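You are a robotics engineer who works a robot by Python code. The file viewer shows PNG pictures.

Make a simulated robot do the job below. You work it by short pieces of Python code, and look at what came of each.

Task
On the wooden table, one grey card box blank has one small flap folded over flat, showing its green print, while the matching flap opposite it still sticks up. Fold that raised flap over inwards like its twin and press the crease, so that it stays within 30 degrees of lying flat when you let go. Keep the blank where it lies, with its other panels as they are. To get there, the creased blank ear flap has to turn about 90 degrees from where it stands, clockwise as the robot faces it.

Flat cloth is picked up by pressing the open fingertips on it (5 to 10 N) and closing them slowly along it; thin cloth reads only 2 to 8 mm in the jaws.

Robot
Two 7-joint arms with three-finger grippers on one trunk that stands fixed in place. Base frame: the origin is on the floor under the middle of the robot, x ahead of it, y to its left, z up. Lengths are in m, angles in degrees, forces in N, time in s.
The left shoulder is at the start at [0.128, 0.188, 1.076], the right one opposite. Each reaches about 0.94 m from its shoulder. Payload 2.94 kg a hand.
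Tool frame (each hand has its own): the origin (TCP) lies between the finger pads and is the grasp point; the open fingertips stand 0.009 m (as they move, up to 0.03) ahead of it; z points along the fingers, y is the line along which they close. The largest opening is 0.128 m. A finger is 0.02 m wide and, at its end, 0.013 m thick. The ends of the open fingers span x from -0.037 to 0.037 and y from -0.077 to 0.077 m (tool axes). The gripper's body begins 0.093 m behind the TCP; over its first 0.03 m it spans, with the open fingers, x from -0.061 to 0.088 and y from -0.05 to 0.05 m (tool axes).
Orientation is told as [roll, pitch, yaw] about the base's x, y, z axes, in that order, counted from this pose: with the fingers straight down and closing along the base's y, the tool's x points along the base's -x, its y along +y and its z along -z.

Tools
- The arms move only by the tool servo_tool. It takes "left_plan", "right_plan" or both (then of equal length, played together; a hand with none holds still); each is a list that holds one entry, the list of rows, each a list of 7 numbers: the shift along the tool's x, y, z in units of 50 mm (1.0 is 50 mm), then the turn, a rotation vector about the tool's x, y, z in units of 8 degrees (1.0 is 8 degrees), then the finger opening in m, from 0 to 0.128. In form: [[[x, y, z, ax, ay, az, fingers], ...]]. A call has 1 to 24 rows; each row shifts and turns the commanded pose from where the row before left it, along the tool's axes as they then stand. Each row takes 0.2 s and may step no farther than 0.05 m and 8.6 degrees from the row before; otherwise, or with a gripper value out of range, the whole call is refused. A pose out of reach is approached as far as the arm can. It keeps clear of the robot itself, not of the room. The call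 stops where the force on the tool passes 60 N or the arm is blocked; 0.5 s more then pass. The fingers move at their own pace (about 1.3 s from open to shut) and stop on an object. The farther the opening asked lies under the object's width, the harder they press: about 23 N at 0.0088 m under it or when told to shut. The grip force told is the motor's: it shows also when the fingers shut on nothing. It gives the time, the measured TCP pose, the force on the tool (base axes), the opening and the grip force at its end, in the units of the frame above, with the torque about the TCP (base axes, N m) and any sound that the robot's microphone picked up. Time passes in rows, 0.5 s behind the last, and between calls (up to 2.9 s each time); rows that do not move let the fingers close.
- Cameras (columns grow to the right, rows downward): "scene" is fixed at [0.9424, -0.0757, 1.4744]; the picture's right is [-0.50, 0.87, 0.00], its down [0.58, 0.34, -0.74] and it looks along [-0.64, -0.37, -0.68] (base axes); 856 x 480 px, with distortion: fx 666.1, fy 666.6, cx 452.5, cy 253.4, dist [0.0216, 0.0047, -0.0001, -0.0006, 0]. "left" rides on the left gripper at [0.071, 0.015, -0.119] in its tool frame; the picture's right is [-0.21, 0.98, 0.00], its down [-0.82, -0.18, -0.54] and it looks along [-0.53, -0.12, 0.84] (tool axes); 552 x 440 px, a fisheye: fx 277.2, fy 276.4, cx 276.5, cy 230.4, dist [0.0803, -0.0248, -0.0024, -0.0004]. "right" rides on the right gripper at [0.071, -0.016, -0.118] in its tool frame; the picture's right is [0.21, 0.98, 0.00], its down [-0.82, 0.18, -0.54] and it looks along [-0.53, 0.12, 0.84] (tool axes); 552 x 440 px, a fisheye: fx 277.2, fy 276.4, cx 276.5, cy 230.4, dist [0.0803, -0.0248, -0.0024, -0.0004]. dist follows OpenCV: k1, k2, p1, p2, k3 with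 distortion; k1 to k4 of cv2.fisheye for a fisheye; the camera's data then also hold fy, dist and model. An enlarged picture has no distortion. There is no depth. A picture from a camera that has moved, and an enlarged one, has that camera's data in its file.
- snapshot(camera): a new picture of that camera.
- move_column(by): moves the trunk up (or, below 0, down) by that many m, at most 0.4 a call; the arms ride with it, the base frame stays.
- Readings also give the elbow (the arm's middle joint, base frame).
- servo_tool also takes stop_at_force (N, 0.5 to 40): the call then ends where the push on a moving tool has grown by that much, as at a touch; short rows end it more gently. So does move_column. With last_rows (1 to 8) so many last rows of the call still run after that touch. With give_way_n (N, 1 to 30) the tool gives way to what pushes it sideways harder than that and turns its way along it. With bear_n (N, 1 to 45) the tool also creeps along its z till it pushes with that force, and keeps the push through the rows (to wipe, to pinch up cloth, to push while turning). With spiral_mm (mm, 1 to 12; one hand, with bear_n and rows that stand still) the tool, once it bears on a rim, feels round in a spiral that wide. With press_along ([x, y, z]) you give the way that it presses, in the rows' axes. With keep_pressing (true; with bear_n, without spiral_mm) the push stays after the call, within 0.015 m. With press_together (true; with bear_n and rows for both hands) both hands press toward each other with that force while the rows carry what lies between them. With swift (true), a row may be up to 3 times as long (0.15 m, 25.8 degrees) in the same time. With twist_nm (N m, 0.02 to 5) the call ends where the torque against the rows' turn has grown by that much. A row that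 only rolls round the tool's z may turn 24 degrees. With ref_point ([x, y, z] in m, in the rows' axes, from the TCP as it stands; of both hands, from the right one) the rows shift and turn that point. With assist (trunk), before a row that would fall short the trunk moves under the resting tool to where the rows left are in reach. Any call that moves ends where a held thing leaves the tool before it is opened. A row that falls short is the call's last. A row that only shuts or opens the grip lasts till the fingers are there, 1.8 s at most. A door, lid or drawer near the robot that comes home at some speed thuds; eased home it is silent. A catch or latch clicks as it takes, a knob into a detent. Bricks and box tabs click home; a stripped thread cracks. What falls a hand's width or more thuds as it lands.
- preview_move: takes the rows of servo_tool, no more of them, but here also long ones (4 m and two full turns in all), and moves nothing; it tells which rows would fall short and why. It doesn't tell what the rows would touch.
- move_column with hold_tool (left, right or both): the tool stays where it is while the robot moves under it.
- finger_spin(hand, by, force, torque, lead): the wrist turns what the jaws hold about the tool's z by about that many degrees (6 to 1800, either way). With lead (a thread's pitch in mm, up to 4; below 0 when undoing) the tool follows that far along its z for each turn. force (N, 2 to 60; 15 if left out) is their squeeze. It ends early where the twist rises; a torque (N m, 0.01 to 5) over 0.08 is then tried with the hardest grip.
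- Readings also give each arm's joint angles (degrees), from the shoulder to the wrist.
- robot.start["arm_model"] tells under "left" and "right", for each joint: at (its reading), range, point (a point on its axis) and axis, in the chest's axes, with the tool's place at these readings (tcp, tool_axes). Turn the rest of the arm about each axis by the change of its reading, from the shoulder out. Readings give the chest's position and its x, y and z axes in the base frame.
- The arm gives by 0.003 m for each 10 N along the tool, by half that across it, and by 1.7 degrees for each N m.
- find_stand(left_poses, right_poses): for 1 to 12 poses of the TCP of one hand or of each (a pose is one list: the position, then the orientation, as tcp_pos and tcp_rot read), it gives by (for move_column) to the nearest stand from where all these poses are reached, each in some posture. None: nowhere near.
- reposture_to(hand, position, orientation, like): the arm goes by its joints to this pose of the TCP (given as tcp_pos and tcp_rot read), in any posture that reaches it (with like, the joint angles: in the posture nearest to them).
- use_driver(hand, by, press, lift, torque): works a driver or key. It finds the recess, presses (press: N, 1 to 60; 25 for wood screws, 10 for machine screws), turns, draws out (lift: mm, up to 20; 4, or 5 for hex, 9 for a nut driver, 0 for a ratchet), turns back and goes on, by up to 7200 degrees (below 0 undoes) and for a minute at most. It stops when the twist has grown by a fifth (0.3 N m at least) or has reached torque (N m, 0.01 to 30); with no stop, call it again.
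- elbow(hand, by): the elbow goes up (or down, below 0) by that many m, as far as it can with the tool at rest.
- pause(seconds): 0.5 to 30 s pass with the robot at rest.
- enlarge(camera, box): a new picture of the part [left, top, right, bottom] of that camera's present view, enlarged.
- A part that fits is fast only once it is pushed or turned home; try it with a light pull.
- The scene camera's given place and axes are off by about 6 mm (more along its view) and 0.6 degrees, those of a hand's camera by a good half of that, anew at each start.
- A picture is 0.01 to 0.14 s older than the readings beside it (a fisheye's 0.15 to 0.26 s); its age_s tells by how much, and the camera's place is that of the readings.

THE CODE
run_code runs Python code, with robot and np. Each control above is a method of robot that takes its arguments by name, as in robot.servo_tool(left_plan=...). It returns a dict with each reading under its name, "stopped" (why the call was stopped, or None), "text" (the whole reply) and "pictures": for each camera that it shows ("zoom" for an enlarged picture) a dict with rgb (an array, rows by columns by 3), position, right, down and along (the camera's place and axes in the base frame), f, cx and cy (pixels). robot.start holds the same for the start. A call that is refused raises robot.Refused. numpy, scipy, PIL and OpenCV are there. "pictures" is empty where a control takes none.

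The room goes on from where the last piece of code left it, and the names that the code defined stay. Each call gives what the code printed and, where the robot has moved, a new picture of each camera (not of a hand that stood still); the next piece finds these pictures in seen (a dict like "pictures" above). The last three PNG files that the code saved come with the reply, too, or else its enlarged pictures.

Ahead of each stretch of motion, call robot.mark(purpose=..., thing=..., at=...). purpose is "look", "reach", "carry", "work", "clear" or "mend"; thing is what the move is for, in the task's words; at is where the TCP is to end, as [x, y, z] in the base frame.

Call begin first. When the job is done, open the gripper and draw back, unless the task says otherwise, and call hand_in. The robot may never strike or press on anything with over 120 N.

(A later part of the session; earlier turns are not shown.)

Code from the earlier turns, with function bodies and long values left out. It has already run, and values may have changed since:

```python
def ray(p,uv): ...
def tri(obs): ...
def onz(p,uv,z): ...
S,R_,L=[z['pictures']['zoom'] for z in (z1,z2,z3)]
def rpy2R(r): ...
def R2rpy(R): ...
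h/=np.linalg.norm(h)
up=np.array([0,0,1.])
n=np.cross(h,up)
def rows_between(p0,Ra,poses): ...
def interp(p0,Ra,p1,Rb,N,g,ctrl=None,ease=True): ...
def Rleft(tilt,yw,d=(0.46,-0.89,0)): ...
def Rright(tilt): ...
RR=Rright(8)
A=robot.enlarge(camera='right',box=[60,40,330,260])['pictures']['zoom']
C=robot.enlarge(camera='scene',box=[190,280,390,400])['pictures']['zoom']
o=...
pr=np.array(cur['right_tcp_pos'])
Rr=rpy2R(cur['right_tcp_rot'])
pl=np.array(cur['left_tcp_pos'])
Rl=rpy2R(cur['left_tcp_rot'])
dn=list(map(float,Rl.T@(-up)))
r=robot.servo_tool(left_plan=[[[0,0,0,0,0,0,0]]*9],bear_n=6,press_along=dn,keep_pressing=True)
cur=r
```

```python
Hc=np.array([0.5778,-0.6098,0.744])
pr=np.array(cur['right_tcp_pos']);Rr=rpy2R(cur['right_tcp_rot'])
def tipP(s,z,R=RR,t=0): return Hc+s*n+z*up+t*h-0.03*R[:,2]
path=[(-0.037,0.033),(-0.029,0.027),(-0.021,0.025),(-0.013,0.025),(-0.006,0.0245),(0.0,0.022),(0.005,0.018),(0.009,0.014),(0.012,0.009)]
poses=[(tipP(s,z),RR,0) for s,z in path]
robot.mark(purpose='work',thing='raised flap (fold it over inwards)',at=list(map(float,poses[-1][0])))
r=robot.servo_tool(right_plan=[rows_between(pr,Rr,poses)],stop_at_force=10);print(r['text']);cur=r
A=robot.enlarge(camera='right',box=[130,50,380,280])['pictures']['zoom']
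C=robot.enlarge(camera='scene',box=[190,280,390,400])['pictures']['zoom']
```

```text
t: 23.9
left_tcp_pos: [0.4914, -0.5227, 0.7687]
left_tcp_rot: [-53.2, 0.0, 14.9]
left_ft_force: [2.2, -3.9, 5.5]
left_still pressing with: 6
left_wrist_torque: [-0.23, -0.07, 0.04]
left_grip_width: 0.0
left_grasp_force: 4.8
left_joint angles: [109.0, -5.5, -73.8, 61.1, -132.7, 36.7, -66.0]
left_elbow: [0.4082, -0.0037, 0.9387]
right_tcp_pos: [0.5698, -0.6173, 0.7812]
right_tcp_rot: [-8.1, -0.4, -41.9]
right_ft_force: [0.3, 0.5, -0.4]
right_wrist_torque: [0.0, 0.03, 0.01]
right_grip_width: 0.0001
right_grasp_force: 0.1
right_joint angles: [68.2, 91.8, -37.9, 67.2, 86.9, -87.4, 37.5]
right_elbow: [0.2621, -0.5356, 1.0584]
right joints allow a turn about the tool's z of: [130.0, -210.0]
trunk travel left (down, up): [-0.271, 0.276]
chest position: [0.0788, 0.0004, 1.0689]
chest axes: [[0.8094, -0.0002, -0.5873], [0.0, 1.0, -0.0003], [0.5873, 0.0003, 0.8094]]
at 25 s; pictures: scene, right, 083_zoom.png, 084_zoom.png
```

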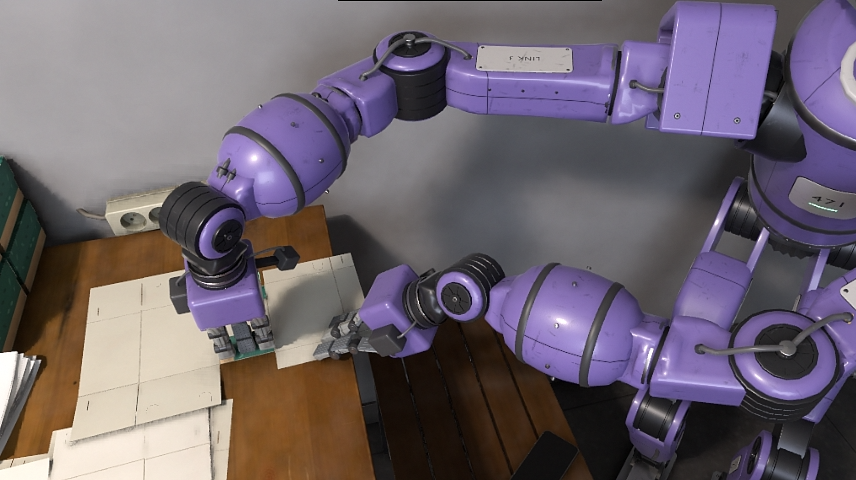

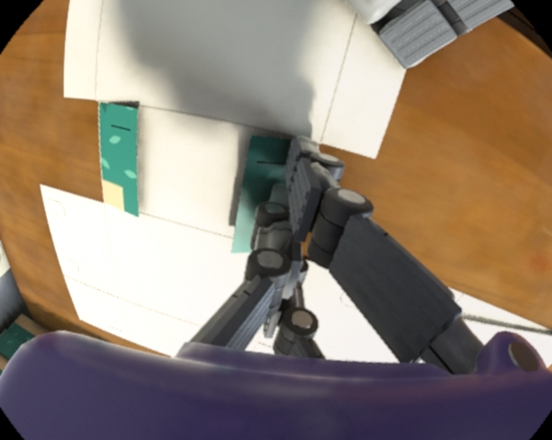

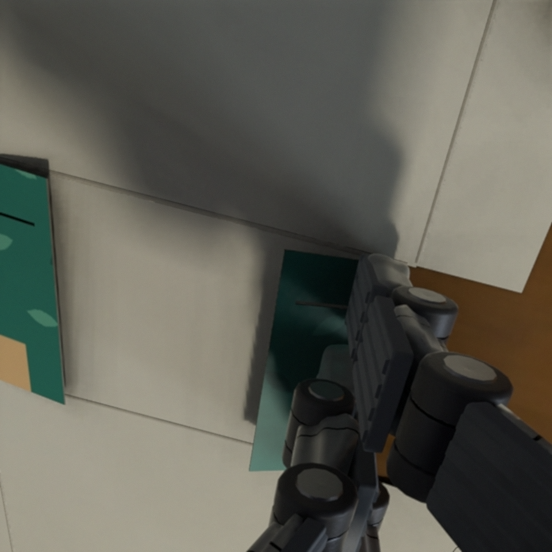

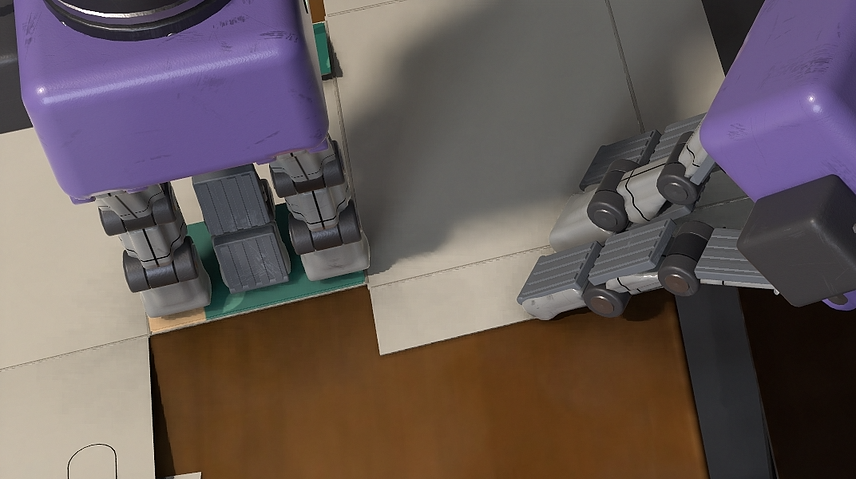

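```python
pr=np.array(cur['right_tcp_pos']);Rr=rpy2R(cur['right_tcp_rot'])
robot.mark(purpose='work',thing='crease of the flap (press it)',at=[float(pr[0]),float(pr[1]),float(pr[2]-0.007)])
r=robot.servo_tool(right_plan=[[[0,0,0,0,0,0,0]]*12],bear_n=25,press_along=list(map(float,Rr.T@(-up))));print(r['text']);cur=r
A=robot.enlarge(camera='right',box=[130,50,380,280])['pictures']['zoom']
C=robot.enlarge(camera='scene',box=[190,280,390,400])['pictures']['zoom']
```

```text
t: 29.4
left_tcp_pos: [0.4886, -0.5228, 0.7684]
left_tcp_rot: [-53.4, -0.1, 14.9]
left_ft_force: [-0.1, 2.2, 6.4]
left_mean force: [0.92, -0.25, 5.58]
left_still pressing with: 6
left_wrist_torque: [-0.11, -0.01, 0.06]
left_grip_width: 0.0
left_grasp_force: 0.1
left_joint angles: [108.9, -5.7, -73.9, 60.6, -132.7, 36.4, -66.3]
left_elbow: [0.405, -0.0061, 0.9394]
right_tcp_pos: [0.5679, -0.6198, 0.7721]
right_tcp_rot: [-8.4, -0.5, -42.0]
right_ft_force: [-5.6, -4.9, 24.7]
right_mean force: [-4.41, -4.04, 19.91]
right_wrist_torque: [0.01, 0.19, -0.01]
right_grip_width: 0.0001
right_grasp_force: 0.1
right_joint angles: [67.7, 90.9, -38.0, 66.2, 86.2, -86.8, 37.2]
right_elbow: [0.2647, -0.5323, 1.0533]
right joints allow a turn about the tool's z of: [130.0, -210.0]
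trunk travel left (down, up): [-0.271, 0.276]
chest position: [0.0771, 0.001, 1.0703]
chest axes: [[0.8106, -0.001, -0.5856], [0.0, 1.0, -0.0017], [0.5856, 0.0014, 0.8106]]
at 30 s; pictures: scene, right, 087_zoom.png, 088_zoom.png
```

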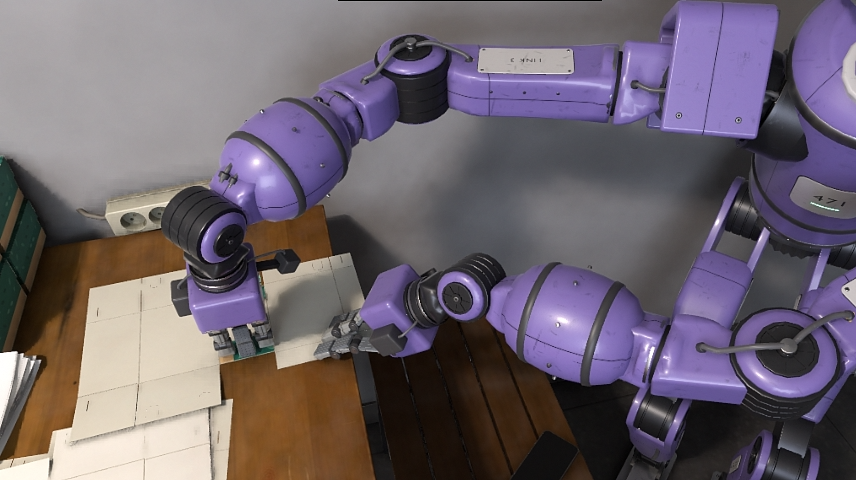

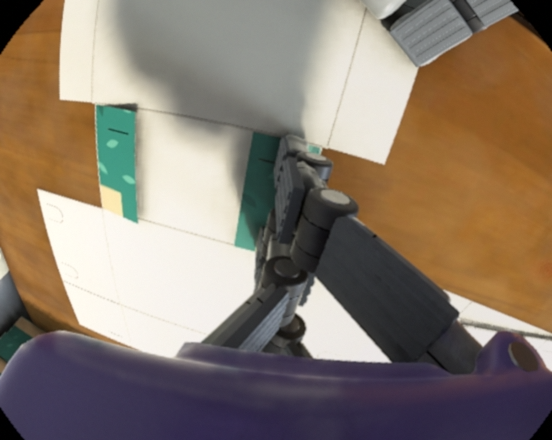

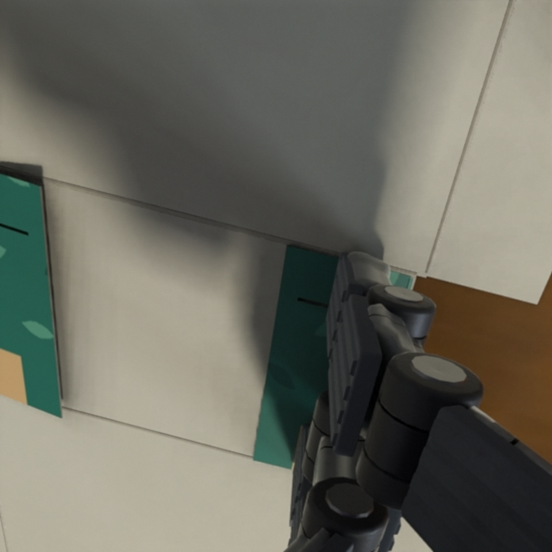

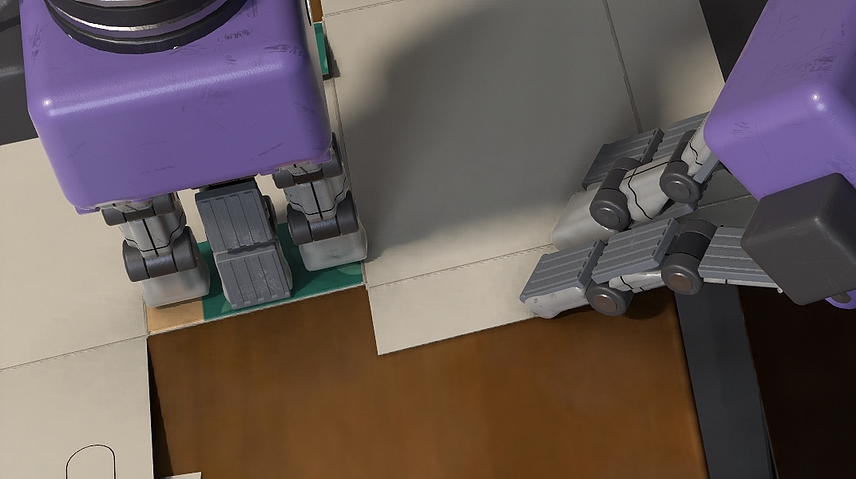

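```python
pr=np.array(cur['right_tcp_pos']);Rr=rpy2R(cur['right_tcp_rot'])
poses=[(pr+up*z-n*s,Rr,0) for z,s in ((0.006,0),(0.014,0),(0.026,0.002),(0.04,0.008),(0.052,0.016),(0.06,0.024))]
robot.mark(purpose='clear',thing='folded flap',at=list(map(float,poses[-1][0])))
r=robot.servo_tool(right_plan=[rows_between(pr,Rr,poses)]);print(r['text']);cur=r
A=robot.enlarge(camera='right',box=[70,50,320,280])['pictures']['zoom']
B=robot.enlarge(camera='left',box=[150,80,290,280])['pictures']['zoom']
C=robot.enlarge(camera='scene',box=[190,280,390,400])['pictures']['zoom']
```

```text
t: 32.0
left_tcp_pos: [0.4887, -0.5237, 0.7691]
left_tcp_rot: [-53.2, -0.1, 14.8]
left_ft_force: [0.3, 0.7, 6.2]
left_still pressing with: 6
left_wrist_torque: [-0.05, -0.03, -0.05]
left_grip_width: 0.0
left_grasp_force: 0.1
left_joint angles: [109.0, -5.6, -73.9, 60.9, -132.7, 36.6, -66.1]
left_elbow: [0.4064, -0.002, 0.9386]
right_tcp_pos: [0.5844, -0.598, 0.8191]
right_tcp_rot: [-8.1, -0.5, -41.9]
right_ft_force: [0.6, -0.2, -0.2]
right_wrist_torque: [-0.03, -0.01, 0.02]
right_grip_width: 0.0001
right_grasp_force: 0.0
right_joint angles: [73.5, 90.8, -36.5, 67.6, 84.5, -93.7, 39.2]
right_elbow: [0.274, -0.5257, 1.0623]
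right joints allow a turn about the tool's z of: [130.0, -210.0]
trunk travel left (down, up): [-0.271, 0.276]
chest position: [0.0794, -0.0003, 1.0694]
chest axes: [[0.8095, -0.0002, -0.5872], [0.0, 1.0, -0.0004], [0.5872, 0.0003, 0.8095]]
at 34 s; pictures: scene, right, 091_zoom.png, 092_zoom.png, 093_zoom.png
```

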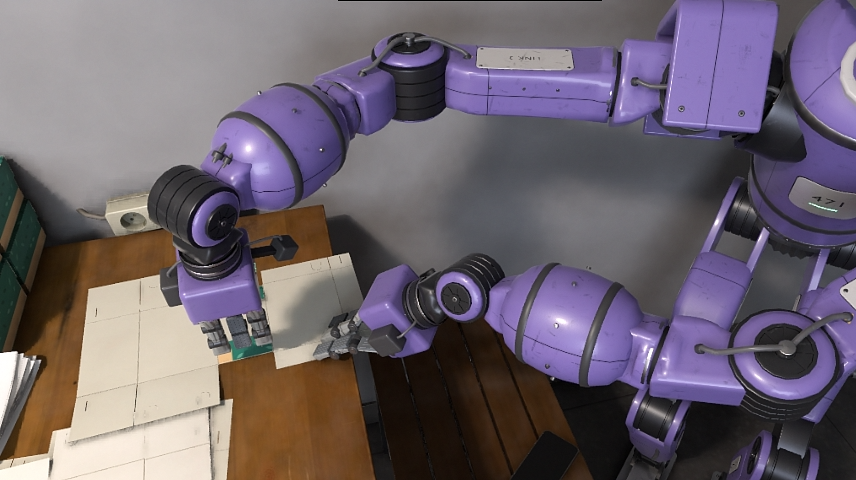

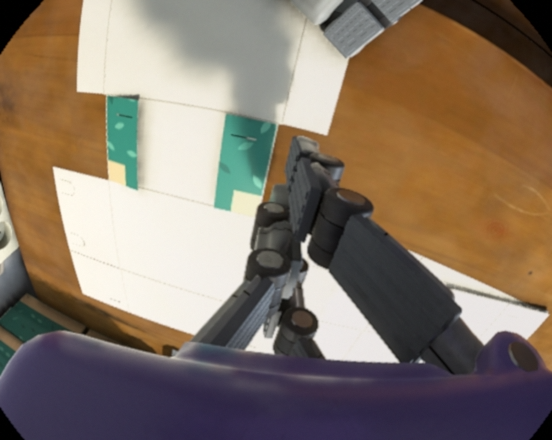

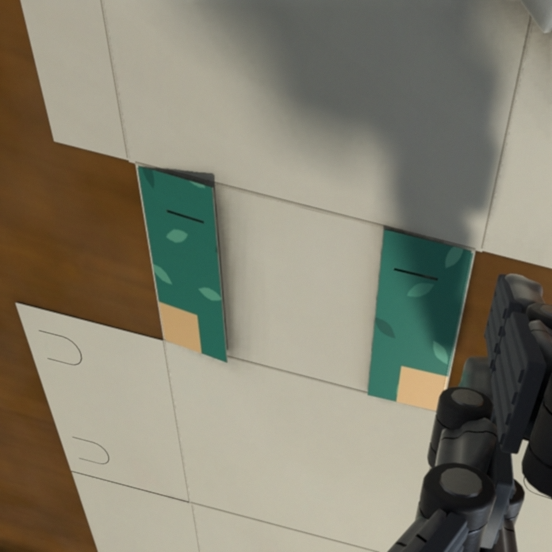

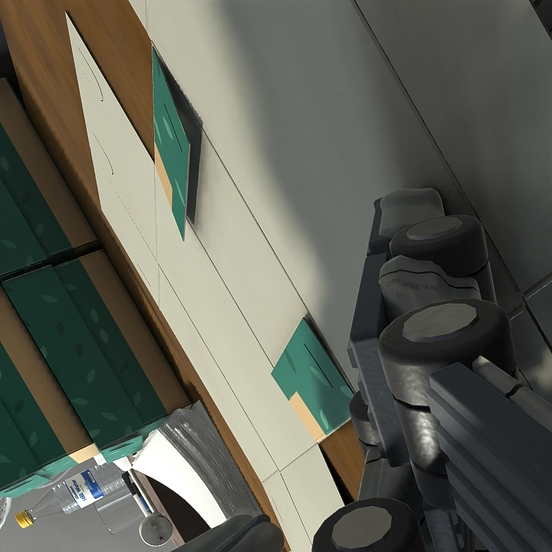

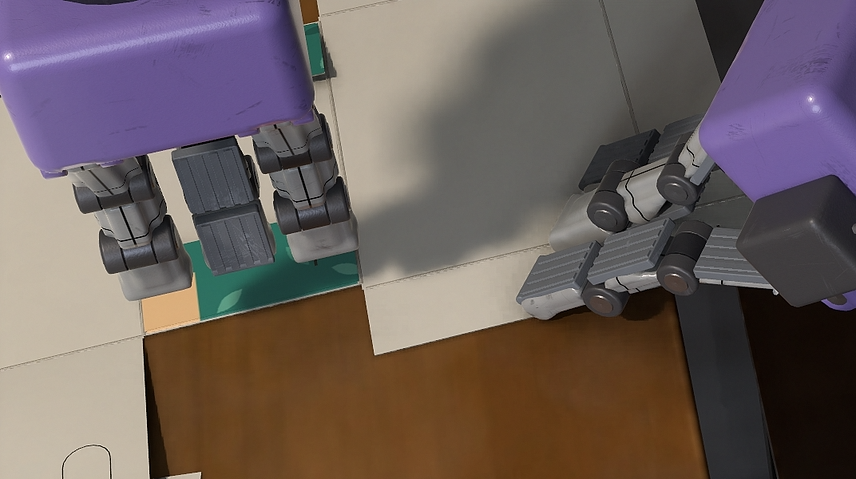

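```python
for k,v in {'tip_near':[(A,(384,229)),(B,(304,317))],'tip_far':[(A,(368,394)),(B,(272,374))],'twin_tip_near':[(A,(214,187)),(B,(190,144))],'twin_tip_far':[(A,(227,362)),(B,(184,241))],'twin_hinge_near':[(A,(137,164)),(B,(152,42))],'twin_hinge_far':[(A,(163,340)),(B,(155,163))]}.items():
    print(k,*tri(v))
for i in range(5): robot.snapshot(camera='left')
B2=robot.enlarge(camera='left',box=[150,80,290,280]);print(B2['text'][:200])
```

```text
tip_near [ 0.5238 -0.6129  0.7523] [np.float64(2.6), np.float64(2.6)]
tip_far [ 0.5795 -0.6619  0.7523] [np.float64(2.6), np.float64(2.6)]
twin_tip_near [ 0.4793 -0.6624  0.7558] [np.float64(2.6), np.float64(2.6)]
twin_tip_far [ 0.5349 -0.7128  0.7555] [np.float64(2.5), np.float64(2.5)]
twin_hinge_near [ 0.4555 -0.6893  0.7493] [np.float64(2.7), np.float64(2.7)]
twin_hinge_far [ 0.5115 -0.7408  0.7488] [np.float64(2.4), np.float64(2.4)]
2.42 times; it has an f, cx and cy of its own
at 39 s; pictures: 100_zoom.png
```

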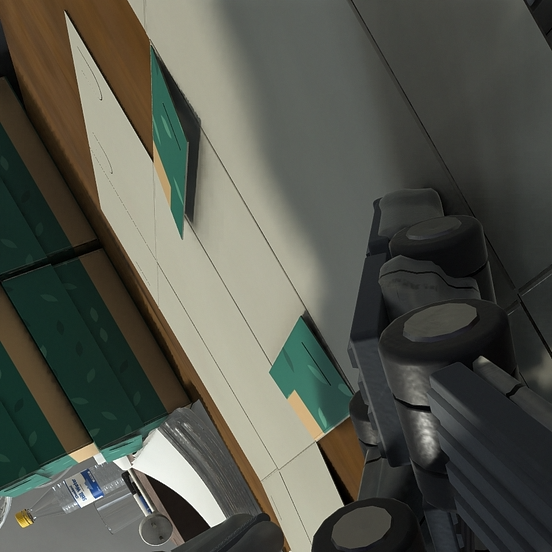

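```python
pr=np.array(cur['right_tcp_pos']);Rr=rpy2R(cur['right_tcp_rot'])
pl=np.array(cur['left_tcp_pos']);Rl=rpy2R(cur['left_tcp_rot'])
eL=np.array([0.48,-0.32,0.91]);eR=np.array([0.56,-0.575,0.95])
lp_=[(pl+0.008*up,Rl,0),(pl+0.022*up,Rl,0)]+interp(pl+0.022*up,Rl,eL,rpy2R([-32,0,10]),10,0,ctrl=pl+[0,0.01,0.10])
rp_=interp(pr,Rr,eR,Rr,12,0)
lp_=[(p,R,0.128 if i>=5 else 0) for i,(p,R,g) in enumerate(lp_)]
rp_=[(p,R,0.128 if i>=5 else 0) for i,(p,R,g) in enumerate(rp_)]
kw=dict(left_plan=[rows_between(pl,Rl,lp_)],right_plan=[rows_between(pr,Rr,rp_)])
t=robot.preview_move(**kw)['text'];print(t)
if 'every row' in t:
    robot.mark(purpose='clear',thing='card box blank',at=list(map(float,eL)))
    r=robot.servo_tool(**kw);print(r['text']);cur=r
    A=robot.enlarge(camera='right',box=[100,40,350,260])['pictures']['zoom']
    B=robot.enlarge(camera='left',box=[60,130,260,330])['pictures']['zoom']
    C=robot.enlarge(camera='scene',box=[185,270,325,380])['pictures']['zoom']
```

```text
every row is in reach
t: 45.0
left_tcp_pos: [0.4822, -0.3178, 0.9043]
left_tcp_rot: [-31.8, 0.3, 10.3]
left_ft_force: [-0.3, 0.6, -0.1]
left_wrist_torque: [0.0, -0.01, 0.03]
left_grip_width: 0.128
left_grasp_force: 0.0
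left_joint angles: [117.7, 20.9, -61.5, 97.5, -107.4, 74.8, -69.7]
left_elbow: [0.4841, 0.131, 1.0249]
right_tcp_pos: [0.5623, -0.5779, 0.9504]
right_tcp_rot: [-8.1, -0.3, -41.7]
right_ft_force: [0.5, 0.3, 0.3]
right_wrist_torque: [-0.02, 0.03, 0.03]
right_grip_width: 0.1275
right_grasp_force: 0.1
right_joint angles: [80.8, 98.0, -31.2, 73.8, 87.4, -107.9, 41.6]
right_elbow: [0.2551, -0.528, 1.1135]
left joints allow a turn about the tool's z of: [10.0, -270.0]
right joints allow a turn about the tool's z of: [130.0, -210.0]
trunk travel left (down, up): [-0.271, 0.276]
chest position: [0.0793, -0.0003, 1.0702]
chest axes: [[0.809, 0.0001, -0.5878], [0.0, 1.0, 0.0001], [0.5878, 0.0, 0.809]]
at 45 s; pictures: scene, right, left, 103_zoom.png, 104_zoom.png, 105_zoom.png
```

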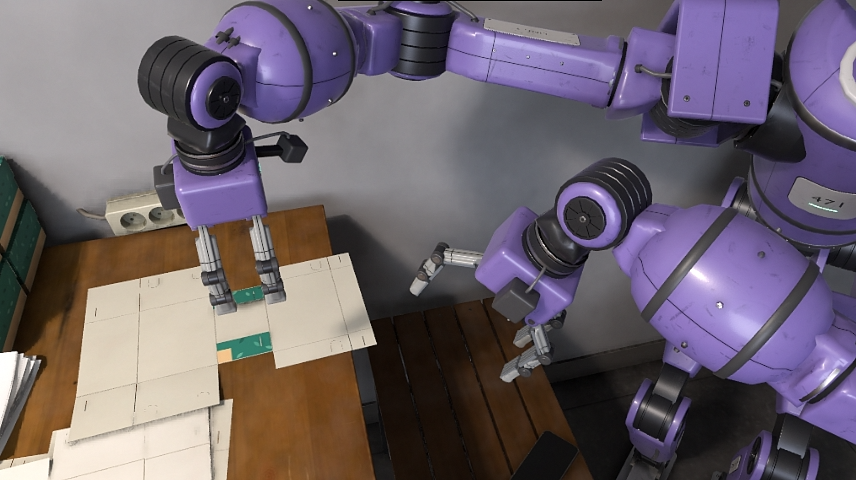

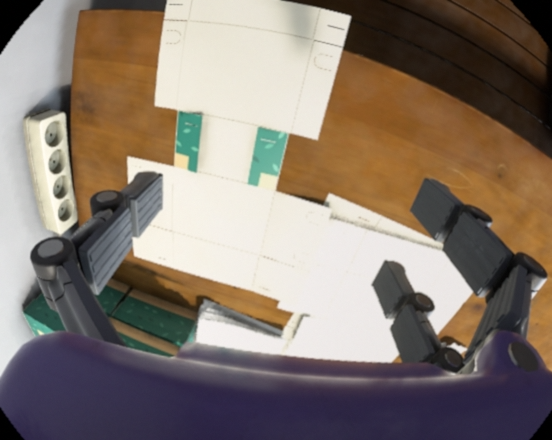

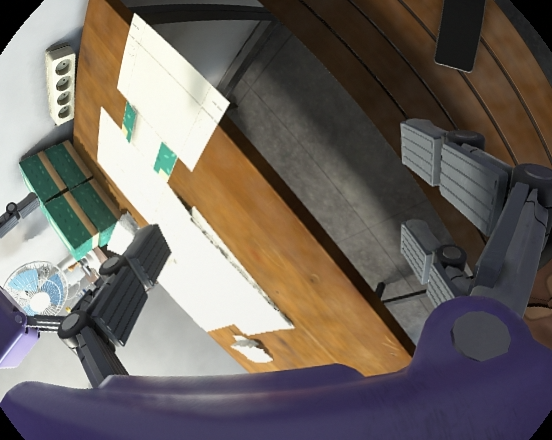

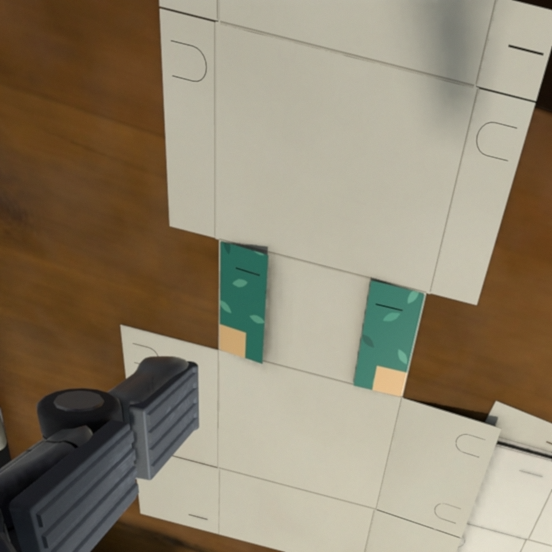

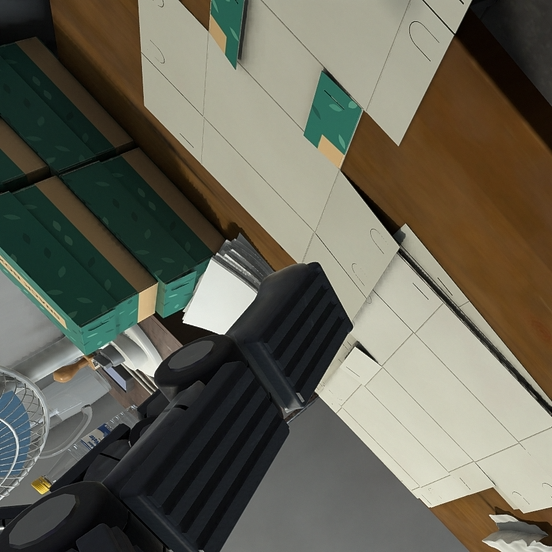

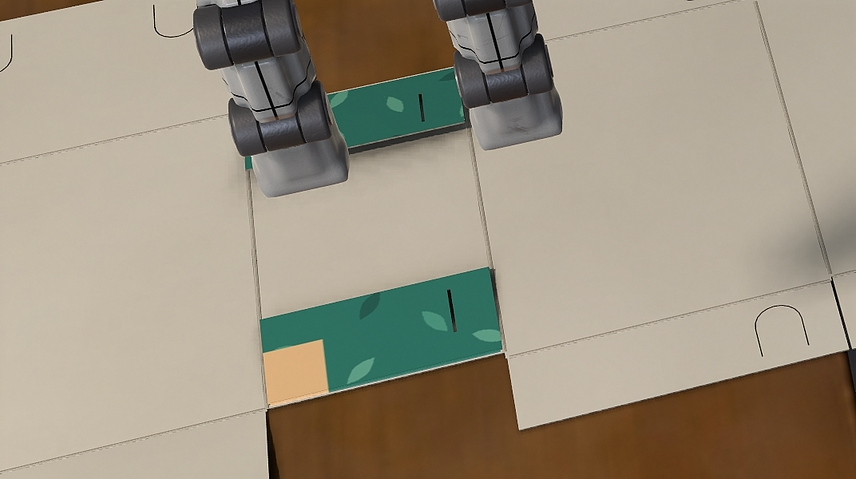

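```python
T,_=tri([(A,(371,280)),(B,(323,69)),(C,(489,267))]);Hh,_=tri([(A,(425,292)),(B,(363,111)),(C,(503,351))])
print('angle',np.degrees(np.arcsin((T-Hh)[2]/np.linalg.norm(T-Hh))),np.linalg.norm(T-Hh))
print('shift',onz(C,(519,430),0.744)-onz(S,(534,434),0.744),onz(C,(267,408),0.744)-onz(S,(281,412),0.744))
```

```text
angle 0.5437656303082373 0.036786048101554836
shift [ 0.0012 -0.0051  0.    ] [ 0.001  -0.0049  0.    ]
at 45 s; pictures: none, as the robot has not moved
```

Request:
hand_in()

```text
Handed in.
```

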